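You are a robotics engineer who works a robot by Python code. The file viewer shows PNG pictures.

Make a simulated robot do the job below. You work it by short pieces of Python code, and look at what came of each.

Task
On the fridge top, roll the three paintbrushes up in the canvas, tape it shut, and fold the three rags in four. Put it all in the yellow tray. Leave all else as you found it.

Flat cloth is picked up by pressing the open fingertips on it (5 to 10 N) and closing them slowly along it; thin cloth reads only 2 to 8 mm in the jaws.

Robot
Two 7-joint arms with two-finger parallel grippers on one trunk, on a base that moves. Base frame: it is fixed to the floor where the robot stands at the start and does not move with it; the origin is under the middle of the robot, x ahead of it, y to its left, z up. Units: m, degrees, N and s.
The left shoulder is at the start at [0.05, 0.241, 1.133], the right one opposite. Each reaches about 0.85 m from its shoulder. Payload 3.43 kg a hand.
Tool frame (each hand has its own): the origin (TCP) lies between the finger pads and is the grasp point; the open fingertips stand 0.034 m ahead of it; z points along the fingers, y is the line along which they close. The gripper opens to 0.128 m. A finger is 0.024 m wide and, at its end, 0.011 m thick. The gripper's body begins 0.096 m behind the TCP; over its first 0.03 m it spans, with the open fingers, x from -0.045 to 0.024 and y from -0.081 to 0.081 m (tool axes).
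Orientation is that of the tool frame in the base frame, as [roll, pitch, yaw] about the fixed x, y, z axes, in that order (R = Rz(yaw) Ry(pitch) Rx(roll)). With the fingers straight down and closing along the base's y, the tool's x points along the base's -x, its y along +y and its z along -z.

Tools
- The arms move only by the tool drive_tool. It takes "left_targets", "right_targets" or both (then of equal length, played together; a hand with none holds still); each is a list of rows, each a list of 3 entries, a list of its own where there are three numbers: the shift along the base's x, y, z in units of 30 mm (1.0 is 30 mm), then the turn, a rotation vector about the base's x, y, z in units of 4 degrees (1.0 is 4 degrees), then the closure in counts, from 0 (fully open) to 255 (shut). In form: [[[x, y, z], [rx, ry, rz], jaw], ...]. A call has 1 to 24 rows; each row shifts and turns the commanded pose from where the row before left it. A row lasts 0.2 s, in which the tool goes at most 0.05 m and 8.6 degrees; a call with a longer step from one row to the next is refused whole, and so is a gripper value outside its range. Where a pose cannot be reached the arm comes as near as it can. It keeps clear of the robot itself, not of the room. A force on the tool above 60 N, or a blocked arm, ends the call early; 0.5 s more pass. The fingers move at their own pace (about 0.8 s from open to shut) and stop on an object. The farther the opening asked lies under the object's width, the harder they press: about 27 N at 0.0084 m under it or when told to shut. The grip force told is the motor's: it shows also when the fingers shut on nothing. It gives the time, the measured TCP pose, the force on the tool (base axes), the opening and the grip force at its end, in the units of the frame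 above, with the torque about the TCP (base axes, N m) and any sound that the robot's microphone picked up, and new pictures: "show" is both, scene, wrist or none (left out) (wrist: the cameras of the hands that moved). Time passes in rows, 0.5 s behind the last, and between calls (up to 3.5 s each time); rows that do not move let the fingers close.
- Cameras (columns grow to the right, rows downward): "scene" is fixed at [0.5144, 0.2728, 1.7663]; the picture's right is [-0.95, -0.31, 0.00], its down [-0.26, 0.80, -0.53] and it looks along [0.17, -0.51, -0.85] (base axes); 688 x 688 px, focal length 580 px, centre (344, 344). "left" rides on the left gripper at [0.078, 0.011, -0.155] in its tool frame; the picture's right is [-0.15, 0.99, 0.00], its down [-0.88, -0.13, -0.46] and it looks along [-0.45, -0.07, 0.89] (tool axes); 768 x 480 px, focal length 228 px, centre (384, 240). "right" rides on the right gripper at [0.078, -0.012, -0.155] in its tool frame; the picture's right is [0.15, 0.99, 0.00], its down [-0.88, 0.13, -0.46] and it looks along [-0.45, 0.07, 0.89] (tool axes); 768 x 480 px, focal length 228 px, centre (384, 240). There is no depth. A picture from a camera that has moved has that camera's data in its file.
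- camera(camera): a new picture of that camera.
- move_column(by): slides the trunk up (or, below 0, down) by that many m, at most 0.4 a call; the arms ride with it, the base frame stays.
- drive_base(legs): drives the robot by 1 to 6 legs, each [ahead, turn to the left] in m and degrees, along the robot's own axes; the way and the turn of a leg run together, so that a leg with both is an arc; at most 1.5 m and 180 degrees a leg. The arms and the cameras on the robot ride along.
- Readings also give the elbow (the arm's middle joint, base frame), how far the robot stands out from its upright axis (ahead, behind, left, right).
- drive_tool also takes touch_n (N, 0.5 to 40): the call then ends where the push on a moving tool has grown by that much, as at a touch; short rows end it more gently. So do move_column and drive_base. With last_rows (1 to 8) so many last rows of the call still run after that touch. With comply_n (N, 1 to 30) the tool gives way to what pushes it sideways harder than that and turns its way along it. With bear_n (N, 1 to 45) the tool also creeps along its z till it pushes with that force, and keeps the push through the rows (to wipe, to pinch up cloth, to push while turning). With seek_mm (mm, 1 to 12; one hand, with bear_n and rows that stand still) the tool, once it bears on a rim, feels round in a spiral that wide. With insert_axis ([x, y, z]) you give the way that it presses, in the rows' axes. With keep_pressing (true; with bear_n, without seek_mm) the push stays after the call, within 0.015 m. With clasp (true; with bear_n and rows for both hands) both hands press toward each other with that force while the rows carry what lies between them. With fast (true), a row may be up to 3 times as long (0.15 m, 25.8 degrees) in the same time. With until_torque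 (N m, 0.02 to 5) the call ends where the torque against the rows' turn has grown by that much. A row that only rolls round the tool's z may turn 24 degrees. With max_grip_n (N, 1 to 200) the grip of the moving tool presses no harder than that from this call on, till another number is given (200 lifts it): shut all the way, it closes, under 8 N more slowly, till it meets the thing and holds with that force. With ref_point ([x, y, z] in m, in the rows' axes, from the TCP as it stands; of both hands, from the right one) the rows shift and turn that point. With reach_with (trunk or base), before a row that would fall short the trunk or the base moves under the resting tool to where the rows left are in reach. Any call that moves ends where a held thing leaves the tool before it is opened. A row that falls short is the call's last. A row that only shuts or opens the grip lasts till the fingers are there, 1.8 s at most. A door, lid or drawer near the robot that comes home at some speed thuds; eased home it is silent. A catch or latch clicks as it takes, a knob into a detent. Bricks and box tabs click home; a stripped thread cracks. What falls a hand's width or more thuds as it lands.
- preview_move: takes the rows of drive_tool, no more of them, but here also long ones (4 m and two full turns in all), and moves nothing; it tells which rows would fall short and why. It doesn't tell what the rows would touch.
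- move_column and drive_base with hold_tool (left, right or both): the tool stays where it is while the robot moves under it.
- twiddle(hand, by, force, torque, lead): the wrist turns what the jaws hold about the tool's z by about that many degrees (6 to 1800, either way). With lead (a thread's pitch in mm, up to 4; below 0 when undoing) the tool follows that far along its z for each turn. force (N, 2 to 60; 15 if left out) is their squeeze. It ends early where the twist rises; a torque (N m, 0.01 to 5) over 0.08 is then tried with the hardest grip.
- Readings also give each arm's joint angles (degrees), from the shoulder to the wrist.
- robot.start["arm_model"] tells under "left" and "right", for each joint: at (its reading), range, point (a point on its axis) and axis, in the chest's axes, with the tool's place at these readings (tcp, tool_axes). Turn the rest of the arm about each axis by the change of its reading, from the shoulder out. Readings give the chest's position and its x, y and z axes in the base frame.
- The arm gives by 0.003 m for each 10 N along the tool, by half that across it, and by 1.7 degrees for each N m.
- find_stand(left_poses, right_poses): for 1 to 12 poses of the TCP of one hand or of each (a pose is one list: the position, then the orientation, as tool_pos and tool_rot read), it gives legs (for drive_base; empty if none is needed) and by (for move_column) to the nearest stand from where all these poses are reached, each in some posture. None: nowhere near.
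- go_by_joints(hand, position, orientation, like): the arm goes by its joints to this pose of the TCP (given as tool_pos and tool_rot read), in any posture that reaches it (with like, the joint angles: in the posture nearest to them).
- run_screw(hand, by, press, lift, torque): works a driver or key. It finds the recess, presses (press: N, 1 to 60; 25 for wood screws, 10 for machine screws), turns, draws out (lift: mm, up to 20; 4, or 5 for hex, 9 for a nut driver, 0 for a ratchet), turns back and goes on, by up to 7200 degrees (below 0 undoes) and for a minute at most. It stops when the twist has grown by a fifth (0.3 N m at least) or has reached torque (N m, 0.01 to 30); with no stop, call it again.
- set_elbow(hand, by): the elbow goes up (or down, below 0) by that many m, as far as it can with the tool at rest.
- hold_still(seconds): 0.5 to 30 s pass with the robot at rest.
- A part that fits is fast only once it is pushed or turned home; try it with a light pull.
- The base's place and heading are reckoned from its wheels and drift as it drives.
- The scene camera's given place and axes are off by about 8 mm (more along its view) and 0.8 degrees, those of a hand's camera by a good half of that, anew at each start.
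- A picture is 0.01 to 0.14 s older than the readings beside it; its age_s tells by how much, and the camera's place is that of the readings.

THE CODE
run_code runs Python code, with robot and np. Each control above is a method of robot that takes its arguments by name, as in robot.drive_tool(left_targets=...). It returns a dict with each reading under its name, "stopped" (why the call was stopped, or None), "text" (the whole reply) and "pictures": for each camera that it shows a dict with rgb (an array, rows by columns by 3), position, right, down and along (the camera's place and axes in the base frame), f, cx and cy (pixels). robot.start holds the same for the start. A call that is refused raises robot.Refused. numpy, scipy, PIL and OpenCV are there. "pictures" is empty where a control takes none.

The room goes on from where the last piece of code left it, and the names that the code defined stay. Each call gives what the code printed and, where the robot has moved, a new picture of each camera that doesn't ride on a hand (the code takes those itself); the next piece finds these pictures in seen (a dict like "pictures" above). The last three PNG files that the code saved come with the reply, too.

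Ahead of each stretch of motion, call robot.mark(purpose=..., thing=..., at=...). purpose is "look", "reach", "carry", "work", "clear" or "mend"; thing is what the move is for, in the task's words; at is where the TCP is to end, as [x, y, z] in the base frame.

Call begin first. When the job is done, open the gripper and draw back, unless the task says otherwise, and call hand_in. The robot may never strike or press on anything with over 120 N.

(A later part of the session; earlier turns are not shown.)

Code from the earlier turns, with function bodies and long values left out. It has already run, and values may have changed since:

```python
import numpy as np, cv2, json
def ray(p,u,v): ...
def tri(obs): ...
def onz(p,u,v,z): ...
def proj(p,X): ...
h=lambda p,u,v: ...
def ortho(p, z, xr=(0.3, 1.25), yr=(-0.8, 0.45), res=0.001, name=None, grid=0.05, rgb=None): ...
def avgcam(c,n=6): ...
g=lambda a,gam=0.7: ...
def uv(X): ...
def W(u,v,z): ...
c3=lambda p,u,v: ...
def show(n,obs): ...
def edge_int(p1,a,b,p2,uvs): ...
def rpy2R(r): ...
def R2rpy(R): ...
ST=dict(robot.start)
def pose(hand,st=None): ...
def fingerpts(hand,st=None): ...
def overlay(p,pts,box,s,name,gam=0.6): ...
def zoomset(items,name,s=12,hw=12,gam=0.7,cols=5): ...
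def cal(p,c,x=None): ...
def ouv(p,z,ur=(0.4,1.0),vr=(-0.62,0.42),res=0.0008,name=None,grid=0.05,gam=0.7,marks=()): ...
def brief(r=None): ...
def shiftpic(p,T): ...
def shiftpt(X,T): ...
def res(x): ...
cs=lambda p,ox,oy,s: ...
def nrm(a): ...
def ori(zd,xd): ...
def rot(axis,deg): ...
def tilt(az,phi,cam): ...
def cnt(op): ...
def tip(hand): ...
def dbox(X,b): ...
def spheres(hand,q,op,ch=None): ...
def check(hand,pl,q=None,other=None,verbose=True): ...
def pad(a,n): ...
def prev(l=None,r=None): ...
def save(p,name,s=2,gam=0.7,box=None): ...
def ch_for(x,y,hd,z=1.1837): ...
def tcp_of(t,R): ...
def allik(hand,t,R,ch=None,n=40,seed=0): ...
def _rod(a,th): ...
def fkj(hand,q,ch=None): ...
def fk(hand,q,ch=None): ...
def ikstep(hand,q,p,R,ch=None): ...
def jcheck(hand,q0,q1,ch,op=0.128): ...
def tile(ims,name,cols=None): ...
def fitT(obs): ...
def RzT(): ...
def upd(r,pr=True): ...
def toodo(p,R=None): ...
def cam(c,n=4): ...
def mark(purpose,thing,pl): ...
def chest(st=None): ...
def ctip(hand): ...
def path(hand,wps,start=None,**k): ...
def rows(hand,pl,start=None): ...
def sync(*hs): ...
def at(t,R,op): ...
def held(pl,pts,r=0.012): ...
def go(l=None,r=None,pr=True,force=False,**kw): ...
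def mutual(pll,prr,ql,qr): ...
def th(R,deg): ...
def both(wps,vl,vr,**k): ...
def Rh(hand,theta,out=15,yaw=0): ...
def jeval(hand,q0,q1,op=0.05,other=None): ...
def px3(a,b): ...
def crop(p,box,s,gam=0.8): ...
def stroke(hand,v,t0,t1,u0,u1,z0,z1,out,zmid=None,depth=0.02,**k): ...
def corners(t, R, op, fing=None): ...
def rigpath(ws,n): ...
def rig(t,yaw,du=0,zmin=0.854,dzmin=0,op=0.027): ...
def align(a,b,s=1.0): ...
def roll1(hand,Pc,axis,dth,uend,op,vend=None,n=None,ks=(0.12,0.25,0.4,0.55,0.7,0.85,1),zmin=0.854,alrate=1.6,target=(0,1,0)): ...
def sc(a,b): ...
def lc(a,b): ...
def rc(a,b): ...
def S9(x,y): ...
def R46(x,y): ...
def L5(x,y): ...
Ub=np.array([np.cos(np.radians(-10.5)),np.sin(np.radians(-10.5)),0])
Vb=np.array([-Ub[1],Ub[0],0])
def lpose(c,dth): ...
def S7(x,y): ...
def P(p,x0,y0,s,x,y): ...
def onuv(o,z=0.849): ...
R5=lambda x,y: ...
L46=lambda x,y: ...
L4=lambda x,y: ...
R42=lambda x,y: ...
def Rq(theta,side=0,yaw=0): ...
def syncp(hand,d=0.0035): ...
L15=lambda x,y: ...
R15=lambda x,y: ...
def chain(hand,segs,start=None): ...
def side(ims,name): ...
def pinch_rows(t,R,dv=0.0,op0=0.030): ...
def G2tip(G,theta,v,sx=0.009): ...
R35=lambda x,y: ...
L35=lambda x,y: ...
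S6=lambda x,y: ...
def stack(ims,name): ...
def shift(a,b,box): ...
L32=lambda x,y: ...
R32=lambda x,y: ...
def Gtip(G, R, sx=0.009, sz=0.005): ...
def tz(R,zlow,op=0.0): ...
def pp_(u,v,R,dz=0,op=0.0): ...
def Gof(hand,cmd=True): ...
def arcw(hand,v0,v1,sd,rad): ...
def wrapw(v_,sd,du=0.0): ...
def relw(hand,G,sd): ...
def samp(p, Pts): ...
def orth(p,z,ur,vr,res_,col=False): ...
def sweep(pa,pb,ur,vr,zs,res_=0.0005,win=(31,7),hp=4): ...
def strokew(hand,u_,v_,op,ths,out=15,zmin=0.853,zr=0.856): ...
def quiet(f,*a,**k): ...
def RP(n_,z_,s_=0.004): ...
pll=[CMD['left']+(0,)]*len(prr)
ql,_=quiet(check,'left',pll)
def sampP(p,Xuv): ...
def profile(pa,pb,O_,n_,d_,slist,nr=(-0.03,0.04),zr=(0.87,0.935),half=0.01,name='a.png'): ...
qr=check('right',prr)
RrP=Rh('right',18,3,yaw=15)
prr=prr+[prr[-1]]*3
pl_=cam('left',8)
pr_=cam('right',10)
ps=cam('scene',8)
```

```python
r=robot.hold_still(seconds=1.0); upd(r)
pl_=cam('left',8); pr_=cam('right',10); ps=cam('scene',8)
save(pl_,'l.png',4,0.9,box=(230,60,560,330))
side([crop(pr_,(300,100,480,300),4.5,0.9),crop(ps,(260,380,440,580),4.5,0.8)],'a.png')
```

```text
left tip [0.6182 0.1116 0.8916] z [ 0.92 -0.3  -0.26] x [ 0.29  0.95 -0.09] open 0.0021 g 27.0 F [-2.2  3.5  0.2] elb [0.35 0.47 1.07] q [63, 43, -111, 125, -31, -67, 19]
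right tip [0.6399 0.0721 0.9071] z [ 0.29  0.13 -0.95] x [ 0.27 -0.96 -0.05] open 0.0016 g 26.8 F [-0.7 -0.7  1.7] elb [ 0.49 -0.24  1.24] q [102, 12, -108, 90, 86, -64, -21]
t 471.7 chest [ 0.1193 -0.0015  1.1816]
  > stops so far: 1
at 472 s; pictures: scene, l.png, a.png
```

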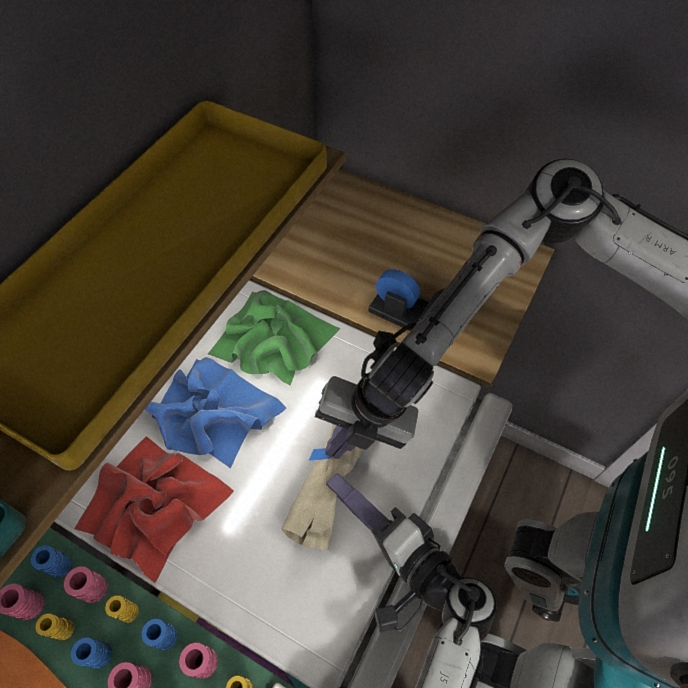

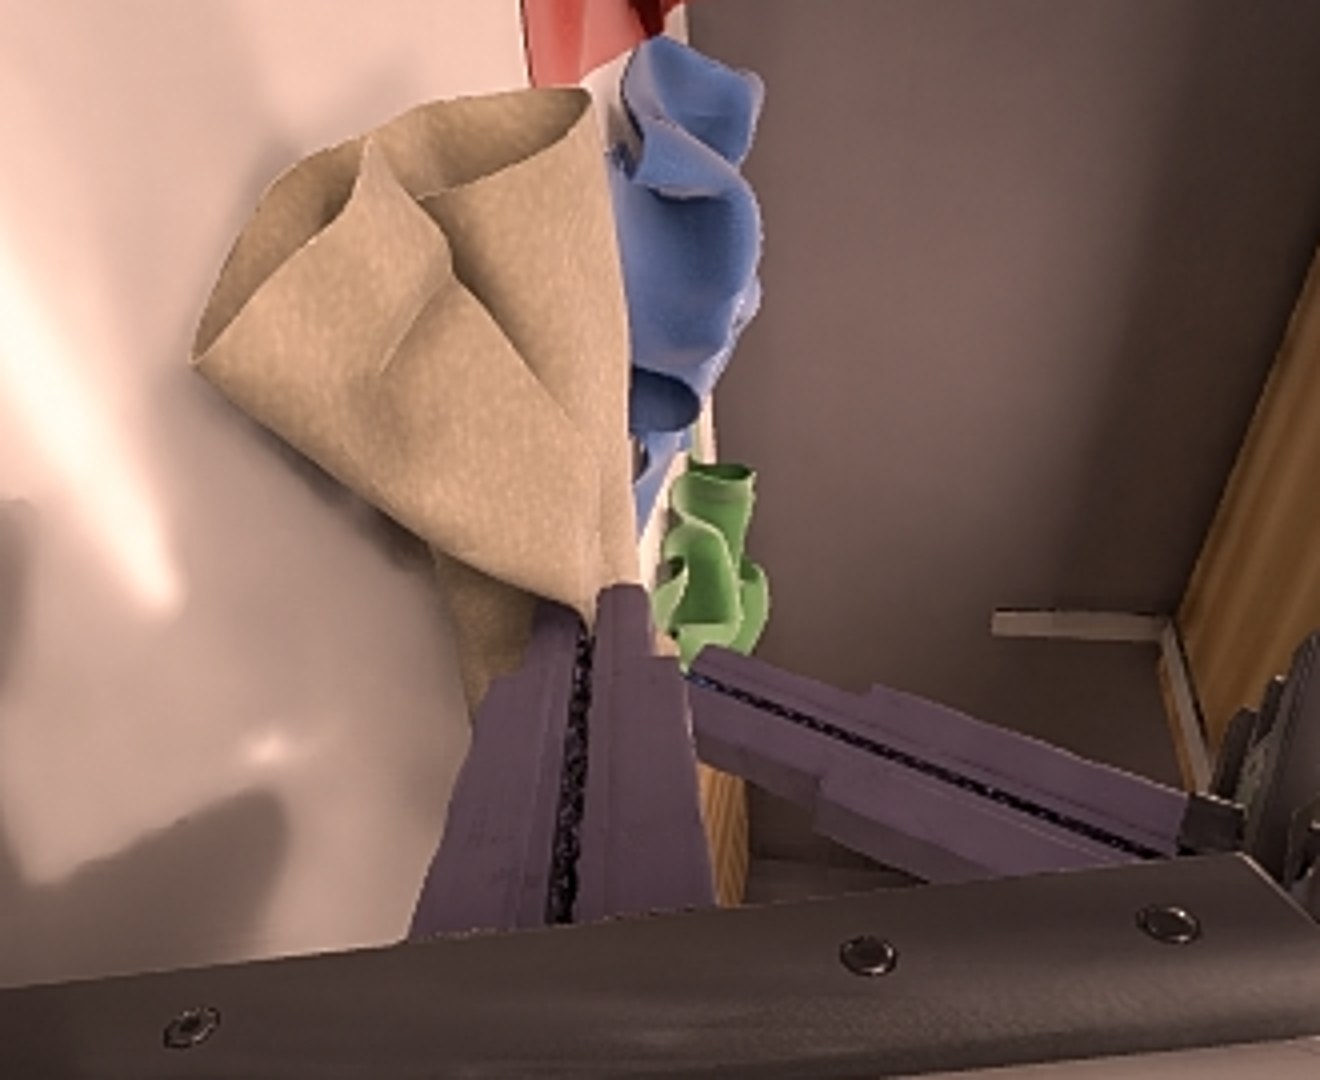

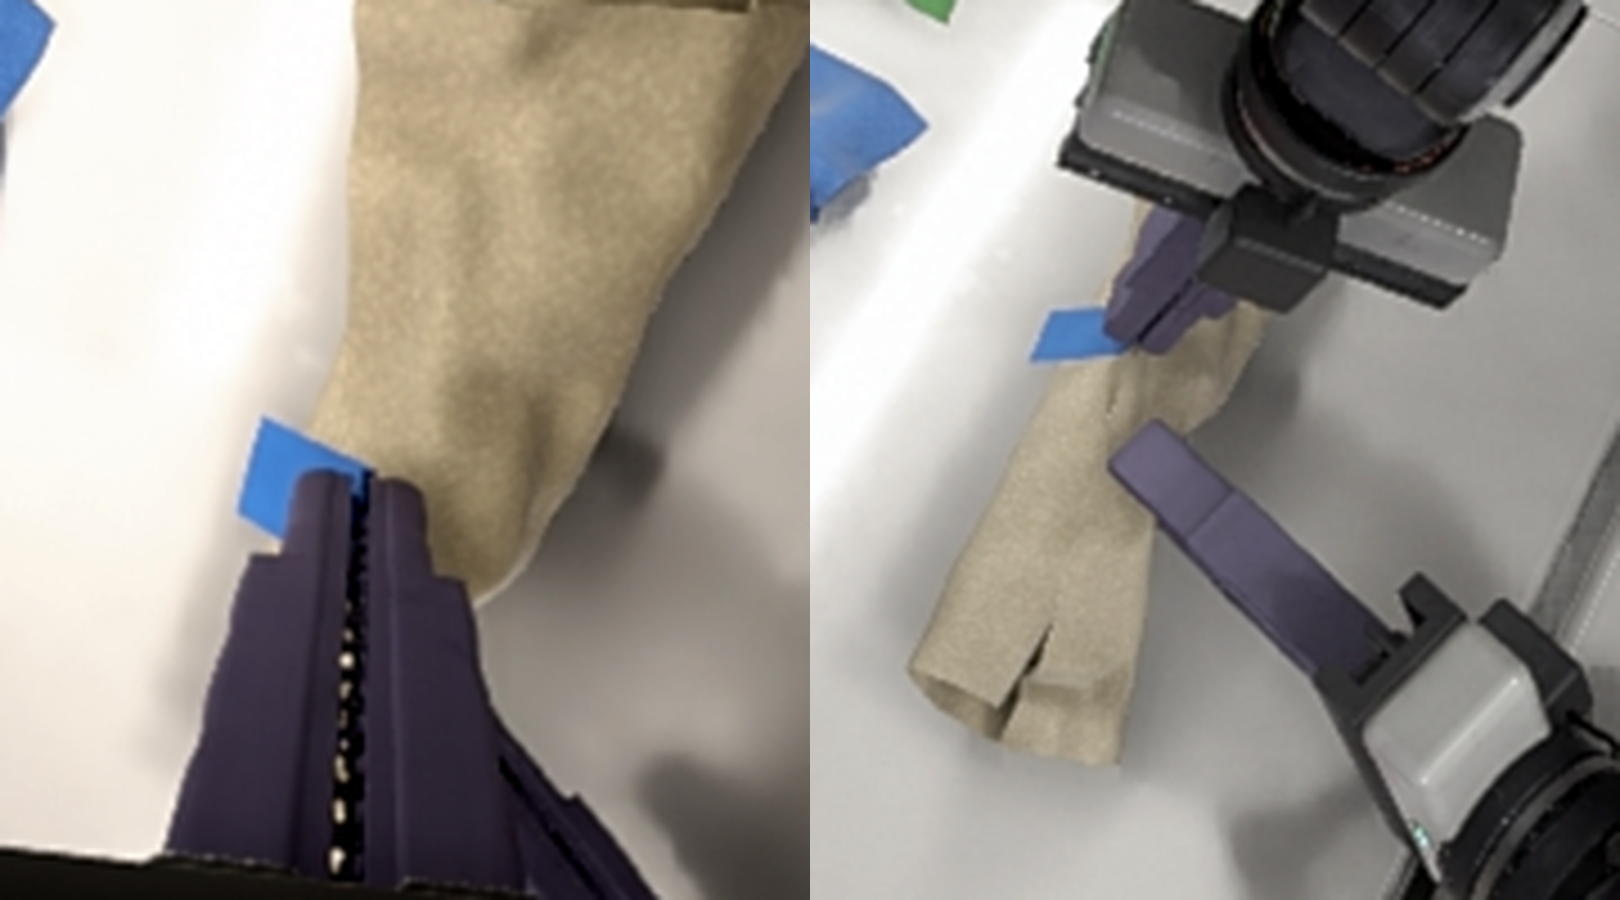

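```python
show('tape endR',[P(pr_,300,100,4.5,262,418),P(ps,260,380,4.5,1052-810,310)])
show('tape endL',[P(pr_,300,100,4.5,238,513),P(ps,260,380,4.5,1031-810,361)])
show('L near fold',[P(pl_,230,60,4,193,360),P(ps,260,380,4.5,1120-810,765)])
show('L far fold',[P(pl_,230,60,4,590,92),P(ps,260,380,4.5,910-810,668)])
show('ear',[P(pl_,230,60,4,370,140),P(ps,260,380,4.5,1003-810,738)])
ouv(ps,0.875,(0.56,0.72),(-0.06,0.24),0.00025,'s.png',0.02,1.0)
save(pr_,'r.png',4,0.9,box=(280,20,560,300))
save(pl_,'l.png',8,1.0,box=(270,70,420,250))
```

```text
tape endR [ 0.679  -0.0481  0.875 ] uv [0.6764 0.0764 0.875 ] [0.0005, 0.0005]
tape endL [ 0.6786 -0.0258  0.8803] uv [0.6719 0.0983 0.8803] [0.0007, 0.0007]
L near fold [0.6031 0.0889 0.8544] uv [0.5768 0.1973 0.8544] [0.0012, 0.0012]
L far fold [0.6746 0.0902 0.8977] uv [0.6469 0.2116 0.8977] [0.0017, 0.0017]
ear [0.6417 0.0979 0.8723] uv [0.6131 0.2132 0.8723] [0.0, 0.0]
at 472 s; pictures: s.png, r.png, l.png
```

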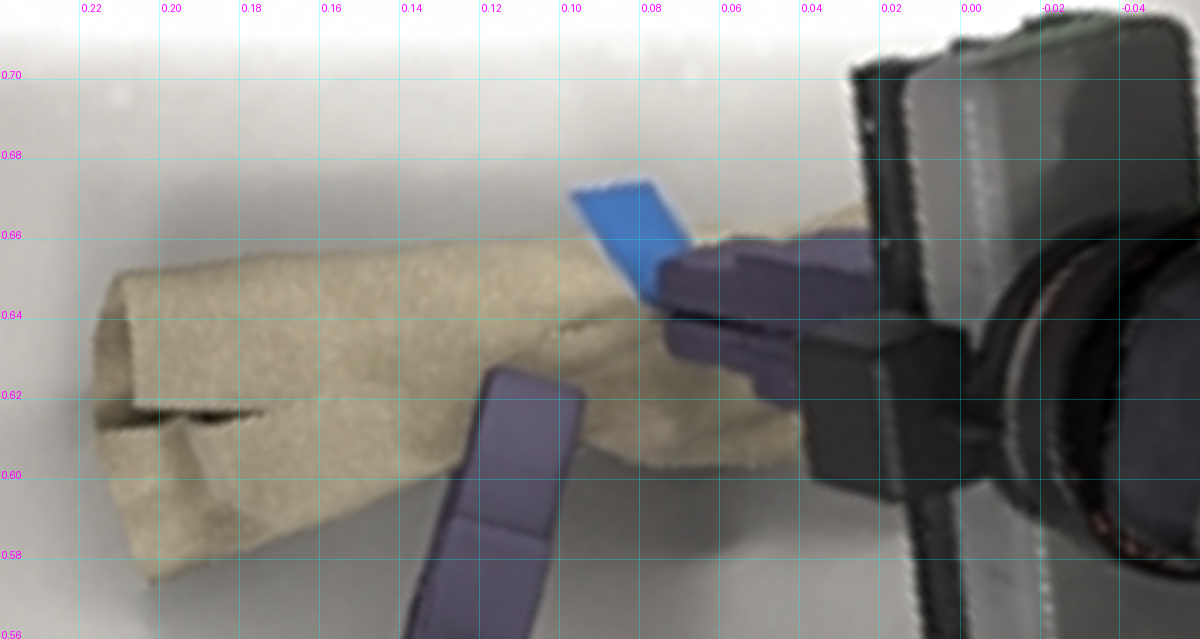

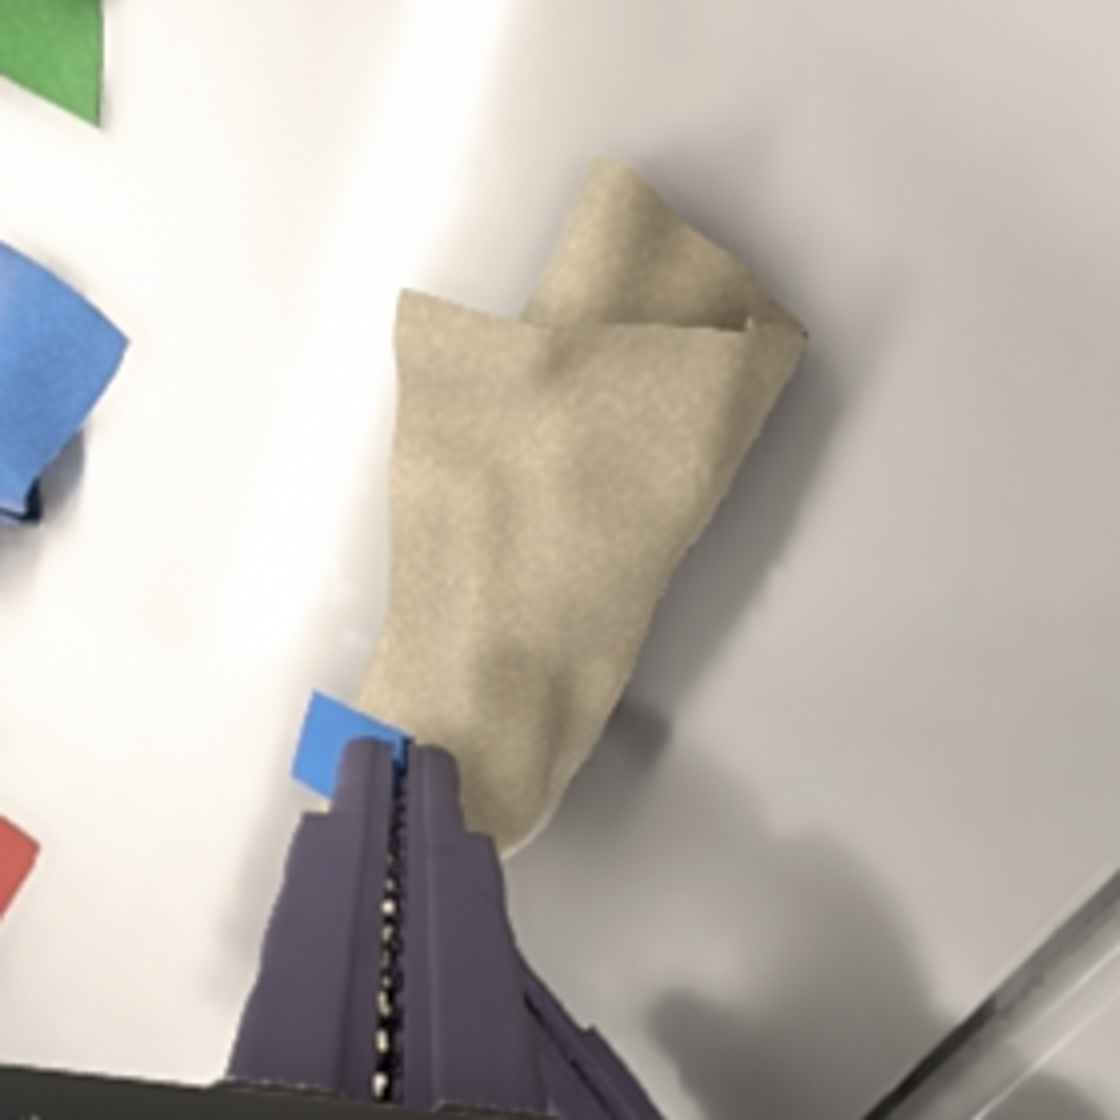

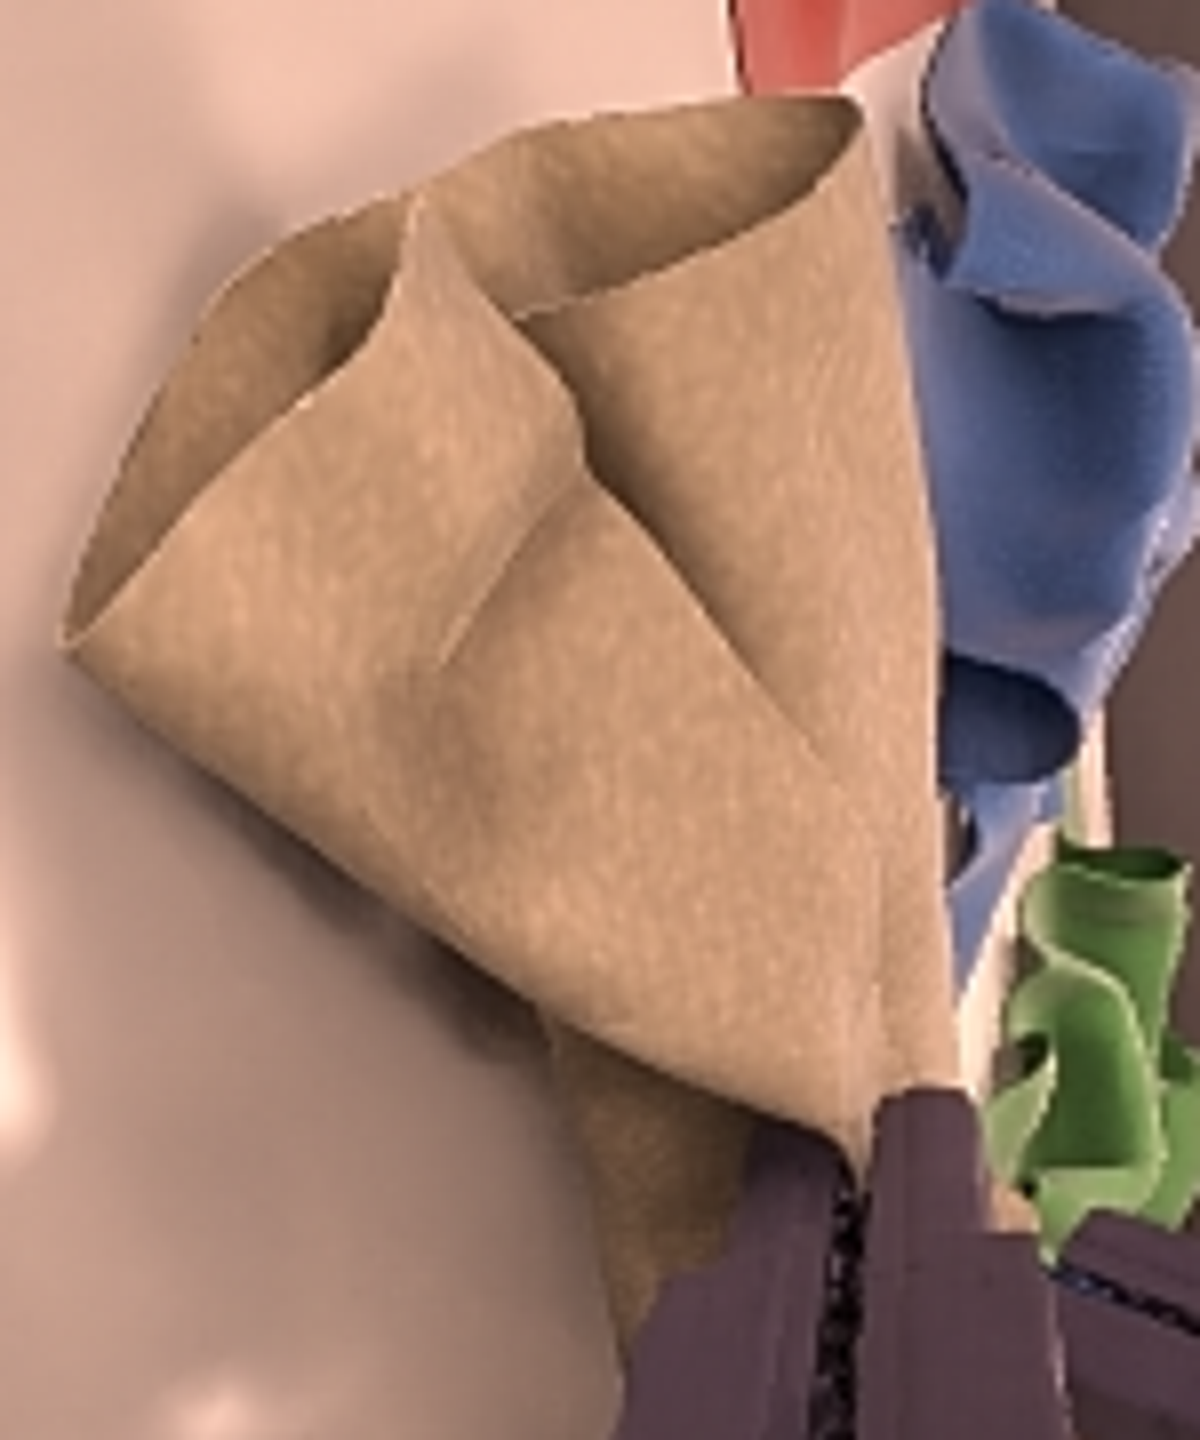

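```python
pr_prev=pr_
prr=path('right',[(RP(0.004,0.920),RrP,0)],n=4)
mark('mend','tape',prr)
r=go(r=prr)
pl_=cam('left',8); pr_=cam('right',10); ps=cam('scene',8)
save(pl_,'l.png',4,0.9,box=(230,60,560,330))
side([crop(pr_,(300,100,480,300),4.5,0.9),crop(ps,(260,380,440,580),4.5,0.8)],'a.png')
```

```text
left tip [0.6182 0.1116 0.8916] z [ 0.92 -0.3  -0.26] x [ 0.29  0.95 -0.09] open 0.0025 g 6.1 F [-2.   3.6  0.2] elb [0.35 0.47 1.07] q [63, 43, -111, 125, -31, -67, 19]
right tip [0.6419 0.0726 0.9179] z [ 0.29  0.13 -0.95] x [ 0.27 -0.96 -0.05] open 0.0016 g 26.8 F [-1.3 -0.5  1.2] elb [ 0.48 -0.24  1.25] q [103, 12, -108, 90, 87, -65, -22]
t 472.8 chest [ 0.1193 -0.0015  1.1816]
  > right joints allow a turn about the tool's z of: [190.0, -150.0]
  > stops so far: 1
at 473 s; pictures: scene, l.png, a.png
```

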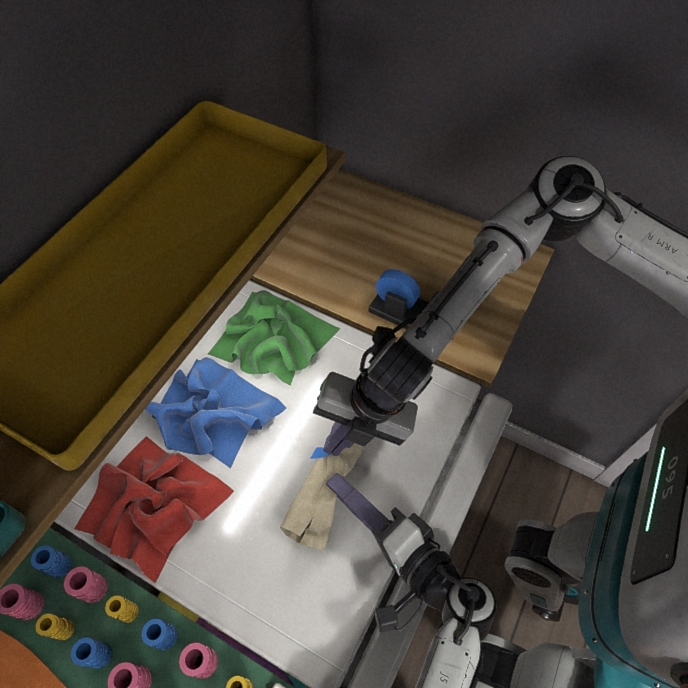

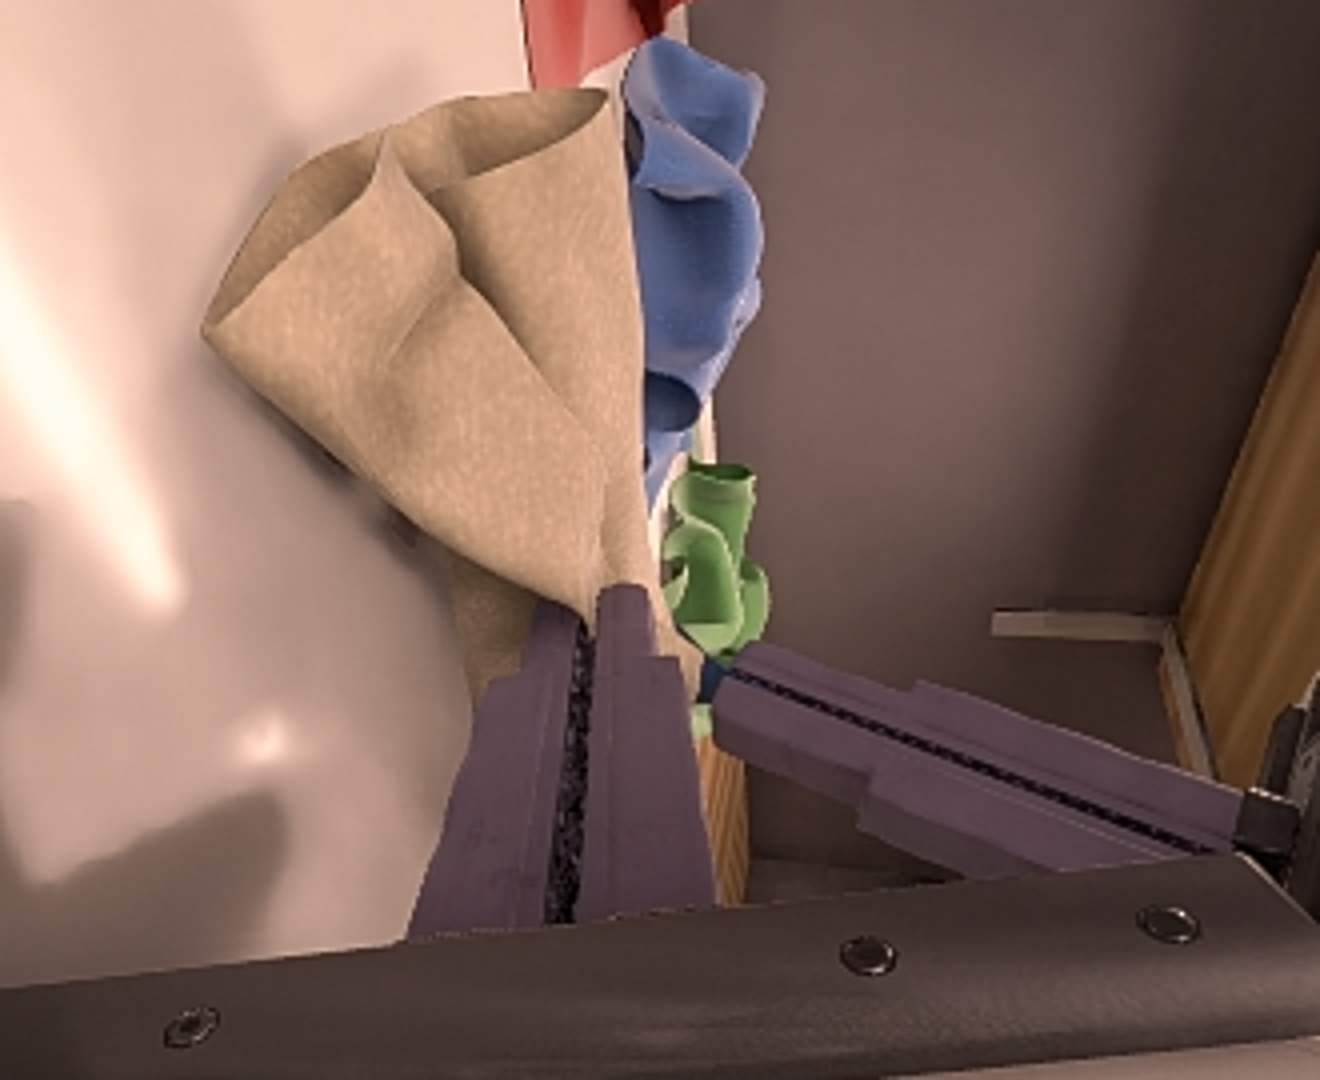

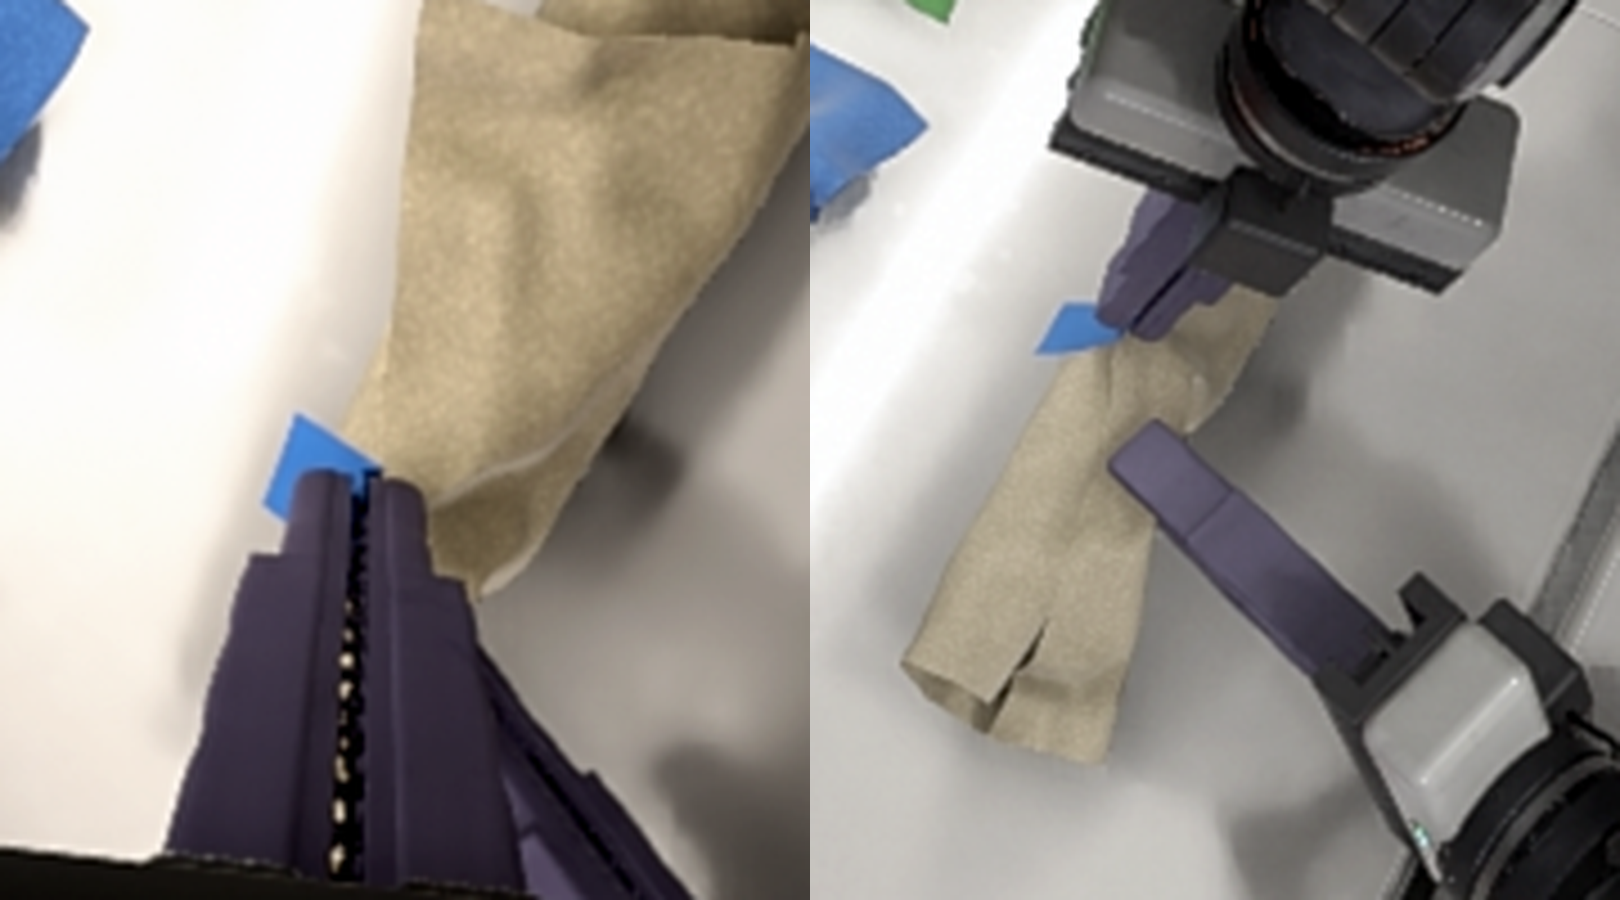

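```python
def campos(p): 
    x_=np.array(p['position']); return np.array([x_@Ub,x_@Vb,x_[2]])
def rayuv(p,x,y):
    d_=np.array(p['along'])+(x-p['cx'])/p['f']*np.array(p['right'])+(y-p['cy'])/p['f']*np.array(p['down'])
    d_=np.array([d_@Ub,d_@Vb,d_[2]]); return campos(p),d_/np.linalg.norm(d_)
def atu(p,x,y,u_):
    c_,d_=rayuv(p,x,y); return c_+d_*(u_-c_[0])/d_[0]
def atz(p,x,y,z_):
    c_,d_=rayuv(p,x,y); return c_+d_*(z_-c_[2])/d_[2]
print(campos(pl_),campos(pr_))
for (x,y) in [(610,95),(630,200),(640,300),(645,420),(648,520),(665,600),(700,655)]:
    print((x,y),np.round(atu(pl_,230+x/4,60+y/4,0.648),4))
print('bottom')
for (x,y) in [(203,333),(300,425),(415,520),(455,570),(465,650),(472,700)]:
    print((x,y),np.round(atz(pl_,230+x/4,60+y/4,0.852),4))
show('tape endR',[P(pr_,300,100,4.5,296,412),P(ps,260,380,4.5,1062-810,303)])
show('tape endL',[P(pr_,300,100,4.5,262,503),P(ps,260,380,4.5,1034-810,353)])
a=ouv(ps,0.88,(0.56,0.72),(-0.08,0.24),0.00025,None,0.02,1.0)
b=ouv(pr_,0.88,(0.56,0.72),(-0.08,0.24),0.00025,None,0.02,1.0)
stack([a,b],'ab.png')
```

```text
[0.4668553  0.24327545 0.95155692] [ 0.61560446 -0.02143944  1.09564317]
(610, 95) [0.648  0.2086 0.9013]
(630, 200) [0.648  0.192  0.9027]
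(640, 300) [0.648  0.1739 0.9024]
(645, 420) [0.648  0.1482 0.9003]
(648, 520) [0.648  0.1224 0.898 ]
(665, 600) [0.648  0.0983 0.8997]
(700, 655) [0.648  0.0799 0.9075]
bottom
(203, 333) [0.5841 0.1967 0.852 ]
(300, 425) [0.5974 0.1747 0.852 ]
(415, 520) [0.6226 0.1384 0.852 ]
(455, 570) [0.6324 0.1175 0.852 ]
(465, 650) [0.6251 0.0979 0.852 ]
(472, 700) [0.6205 0.0845 0.852 ]
tape endR [ 0.6754 -0.0498  0.8803] uv [0.6732 0.0741 0.8803] [0.0004, 0.0004]
tape endL [ 0.6777 -0.0273  0.8851] uv [0.6713 0.0967 0.8851] [0.0006, 0.0006]
at 473 s; pictures: ab.png
```

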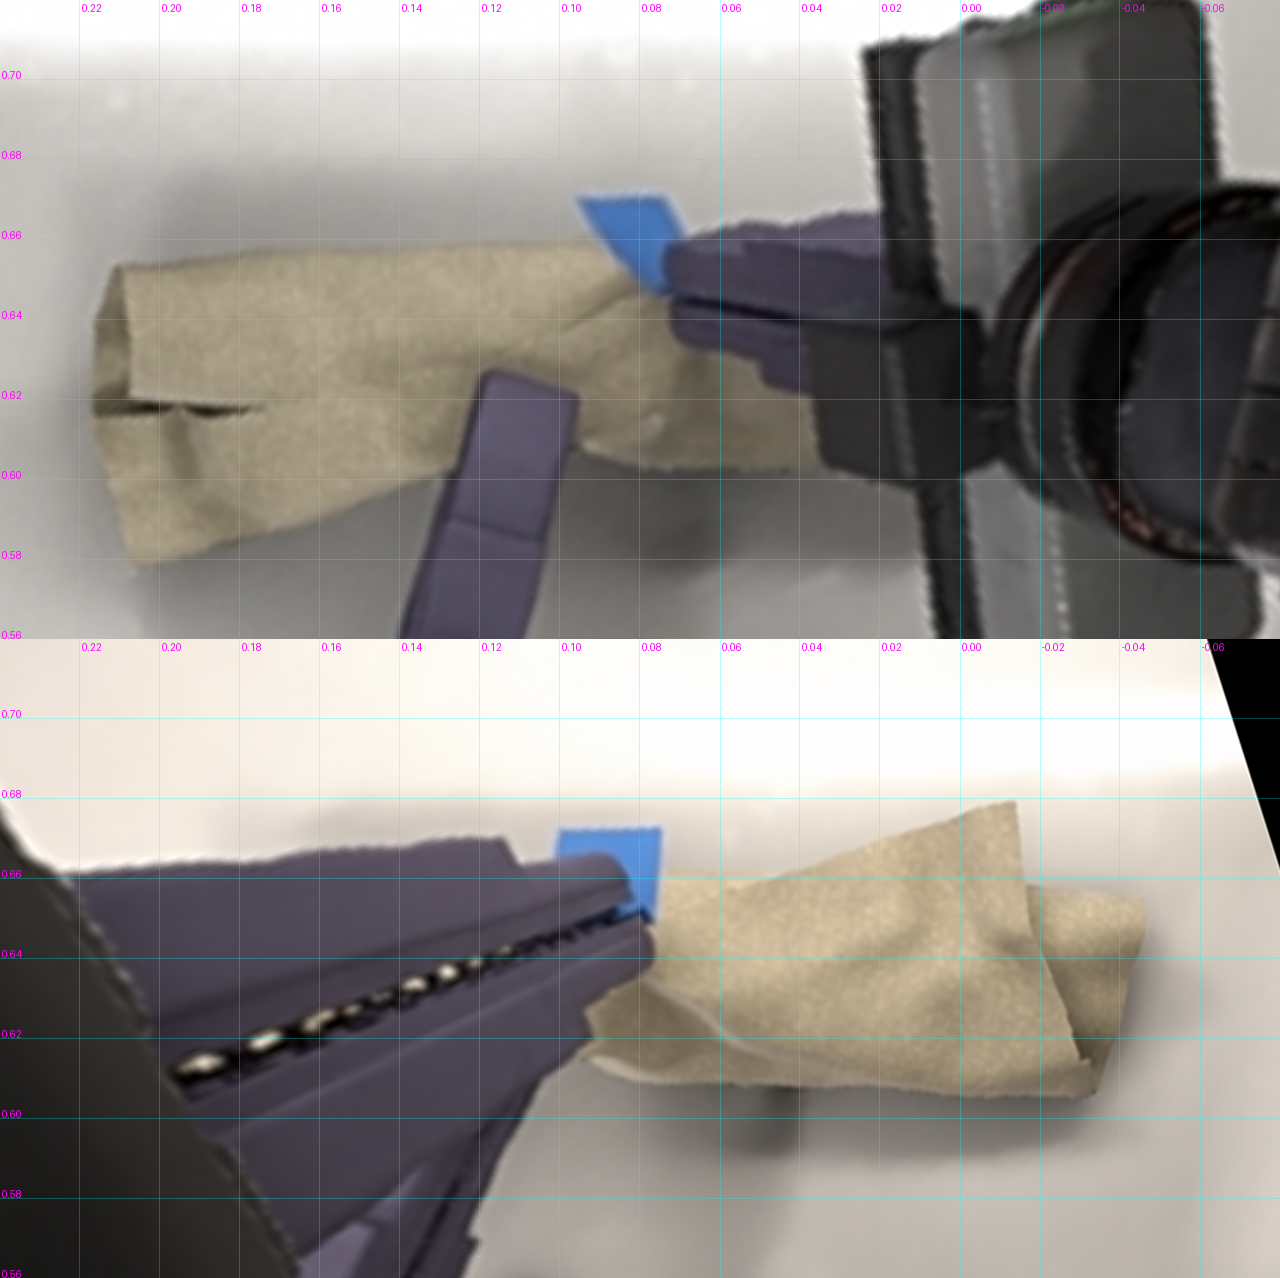

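```python
RrP=Rh('right',12,0,yaw=13)
prr=path('right',[(RP(0.012,0.916),Rh('right',15,1.5,yaw=14),0),(RP(0.017,0.9085),RrP,0)],n=7)
mark('work','tape',prr)
r=go(r=prr)
pl_=cam('left',8); pr_=cam('right',10); ps=cam('scene',8)
save(pl_,'l.png',4,0.9,box=(230,60,560,330))
side([crop(pr_,(300,100,480,300),4.5,0.9),crop(ps,(260,380,440,580),4.5,0.8)],'a.png')
```

```text
left tip [0.6183 0.1116 0.8913] z [ 0.92 -0.3  -0.26] x [ 0.29  0.95 -0.09] open 0.0025 g 6.4 F [-1.9  3.6  0.4] elb [0.35 0.47 1.07] q [63, 43, -111, 125, -31, -67, 19]
right tip [0.6539 0.0783 0.9062] z [ 0.2   0.04 -0.98] x [ 0.22 -0.97  0.  ] open 0.0016 g 27.0 F [-0.7 -1.1  2.3] elb [ 0.49 -0.21  1.23] q [100, 5, -107, 76, 93, -72, -28]
t 475.1 chest [ 0.1194 -0.0014  1.1816]
  > right joints allow a turn about the tool's z of: [200.0, -140.0]
  > stops so far: 1
at 475 s; pictures: scene, l.png, a.png
```

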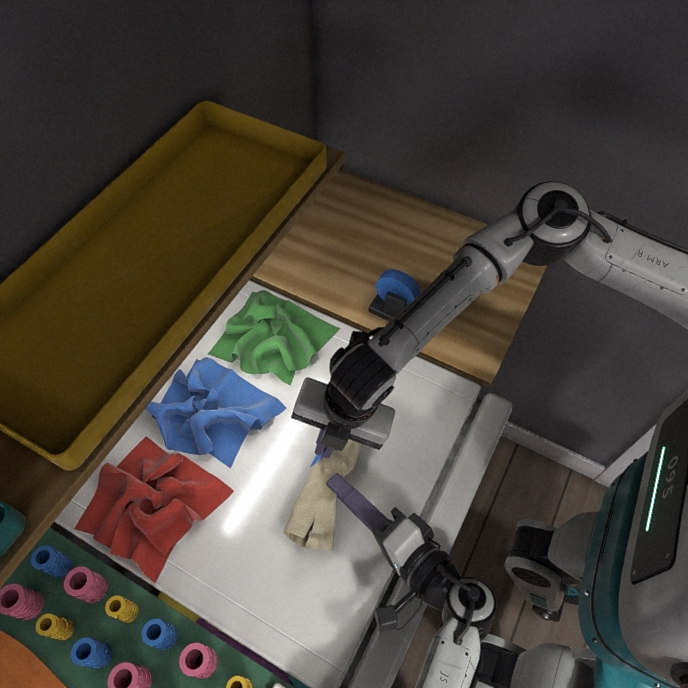

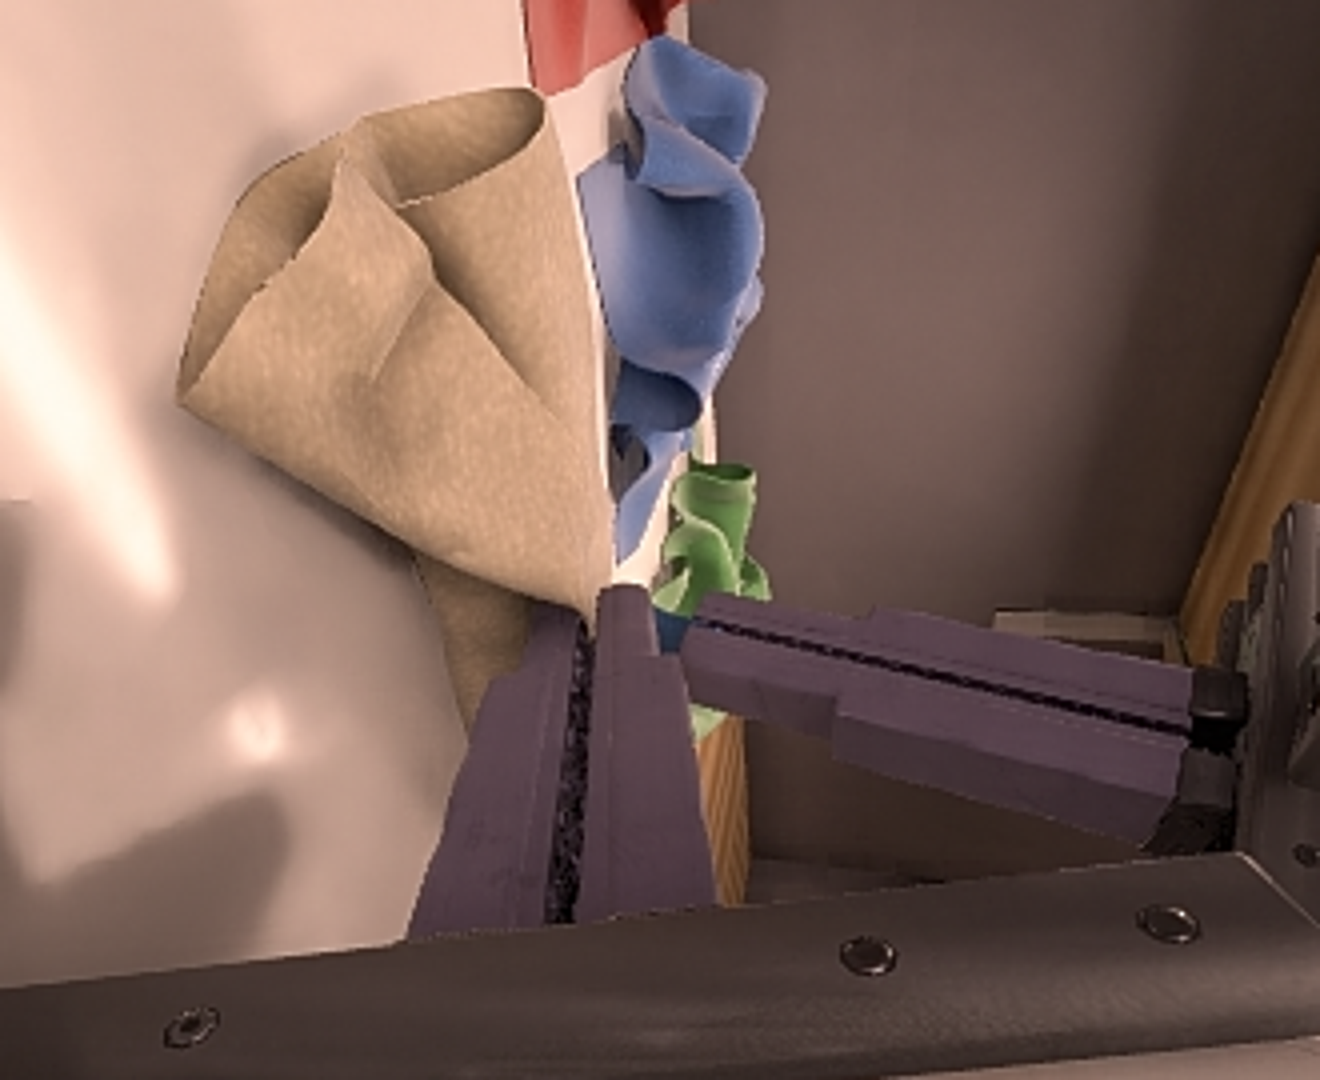

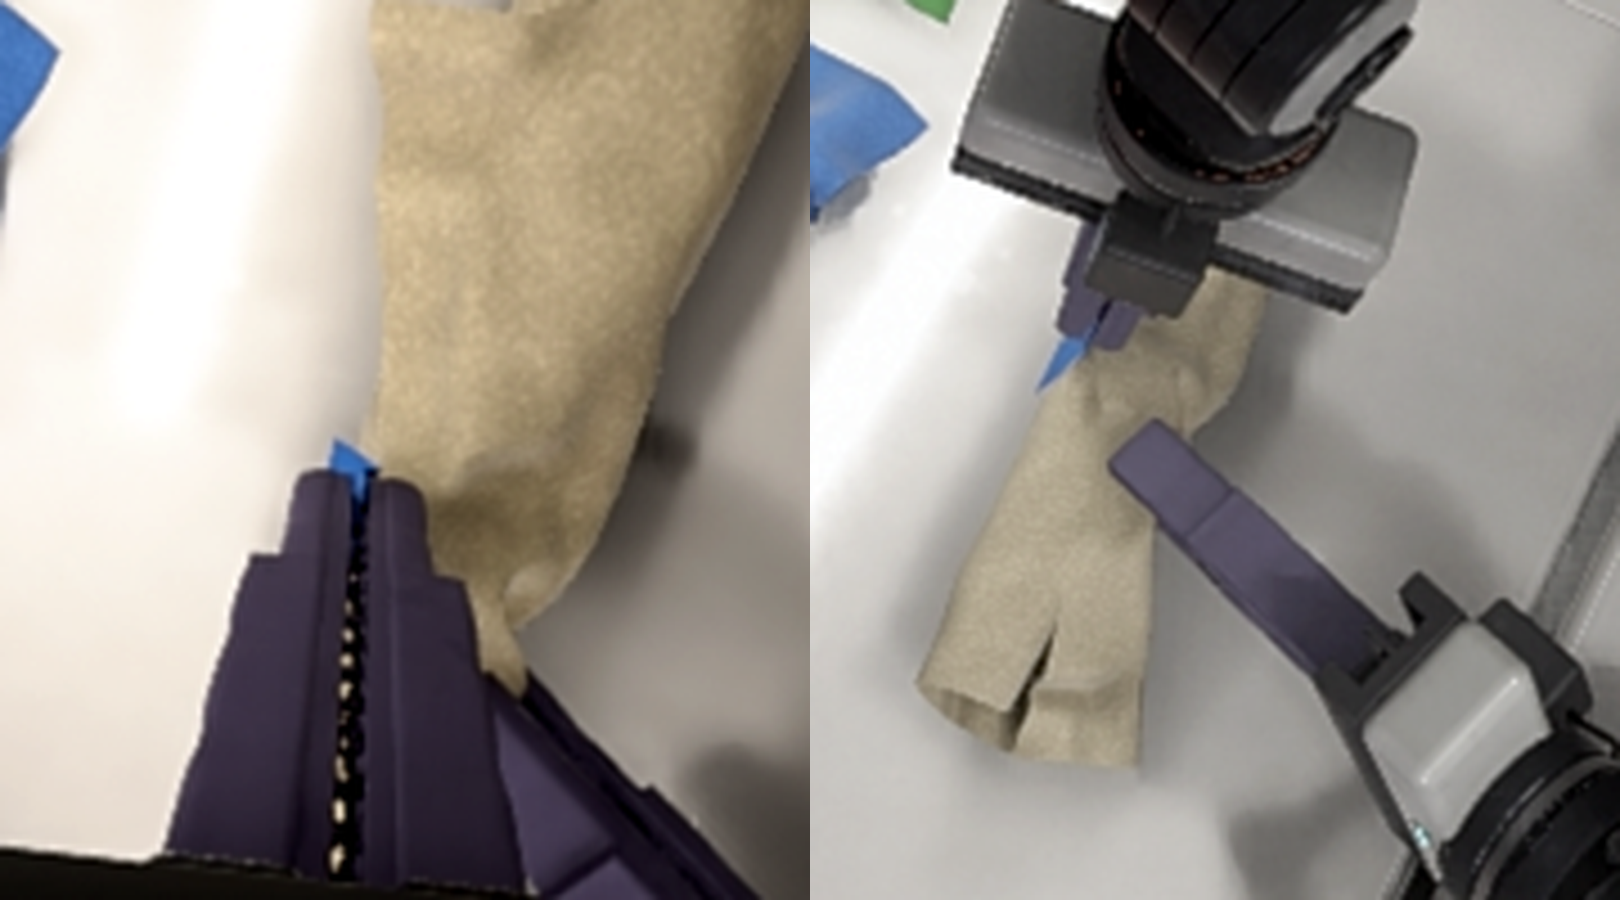

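```python
RrP=Rh('right',18,3,yaw=11)
prr=chain('right',[([(RP(0.011,0.917),Rh('right',15,1.5,yaw=12),0),(RP(0.002,0.921),RrP,0)],5),6,([(RP(-0.004,0.921),RrP,0)],5)])
tl,Rl=ctip('left'); zl_=uv(Rl[:,2])
pll=chain('left',[5,([(tl,Rl,0.022)],1),4,([(tl-0.012*zl_+np.array([0,0,0.002]),Rl,0.022),(tl-0.045*zl_+np.array([0,0,0.008]),Rh('left',68,20),0.03)],6)])
ql=check('left',pll); qr=check('right',prr); mutual(pll,prr,ql,qr)
mark('mend','canvas roll',pll)
r=go(l=pll,r=prr)
pl_=cam('left',8); pr_=cam('right',10); ps=cam('scene',8)
save(pl_,'l.png',5,0.9,box=(260,90,520,300))
side([crop(pr_,(300,100,480,300),4.5,0.9),crop(ps,(260,380,440,580),4.5,0.8)],'a.png')
```

```text
Traceback (most recent call last):
  File "code229", line 4, in <module>
    pll=chain('left',[5,([(tl,Rl,0.022)],1),4,([(tl-0.012*zl_+np.array([0,0,0.002]),Rl,0.022),(tl-0.045*zl_+np.array([0,0,0.008]),Rh('left',68,20),0.03)],6)])
  File "code167", line 5, in chain
    out+=[out[-1]]*s; continue
          ~~~^^^^
IndexError: list index out of range
at 475 s; pictures: none, as the robot has not moved
```

```python
pll=chain('left',[([(tl,Rl,0.0)],1),4,([(tl,Rl,0.022)],1),4,([(tl-0.012*zl_+np.array([0,0,0.002]),Rl,0.022),(tl-0.045*zl_+np.array([0,0,0.008]),Rh('left',68,20),0.03)],6)])
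print(len(pll),len(prr))
ql=check('left',pll); qr=check('right',prr); mutual(pll,prr,ql,qr)
mark('mend','canvas roll',pll)
r=go(l=pll,r=prr)
pl_=cam('left',8); pr_=cam('right',10); ps=cam('scene',8)
save(pl_,'l.png',5,0.9,box=(260,90,520,300))
side([crop(pr_,(300,100,480,300),4.5,0.9),crop(ps,(260,380,440,580),4.5,0.8)],'a.png')
```

```text
16 16
left 16 rows err 0.0001 q_end [67, 51, -112, 136, -23, -65, 15] elb [0.33 0.5  1.09] wrist [0.34 0.22 1.01]
   near: {'fridge': (0.008, 'body', 9), 'roll': (0.025, 'fing', 5)}
right 16 rows err 0.0001 q_end [104, 11, -107, 92, 87, -67, -16] elb [ 0.48 -0.24  1.25] wrist [0.56 0.04 1.18]
   near: {}
   mutual (0.07, 'fing', 'fing', 9)
left tip [0.5771 0.1254 0.9116] z [ 0.88 -0.33 -0.35] x [ 0.31  0.94 -0.13] open 0.0304 g 0.1 F [-0.1  1.3 -0.4] elb [0.33 0.5  1.09] q [66, 51, -111, 137, -24, -66, 15]
right tip [0.635  0.0699 0.9192] z [ 0.3   0.11 -0.95] x [ 0.21 -0.98 -0.05] open 0.0016 g 27.0 F [-1.4 -1.1  1.1] elb [ 0.48 -0.24  1.25] q [104, 11, -109, 92, 87, -66, -16]
t 479.0 chest [ 0.1192 -0.0015  1.1822]
  > left joints allow a turn about the tool's z of: [210.0, -270.0]
  > right joints allow a turn about the tool's z of: [190.0, -150.0]
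  > stops so far: 1
at 479 s; pictures: scene, l.png, a.png
```

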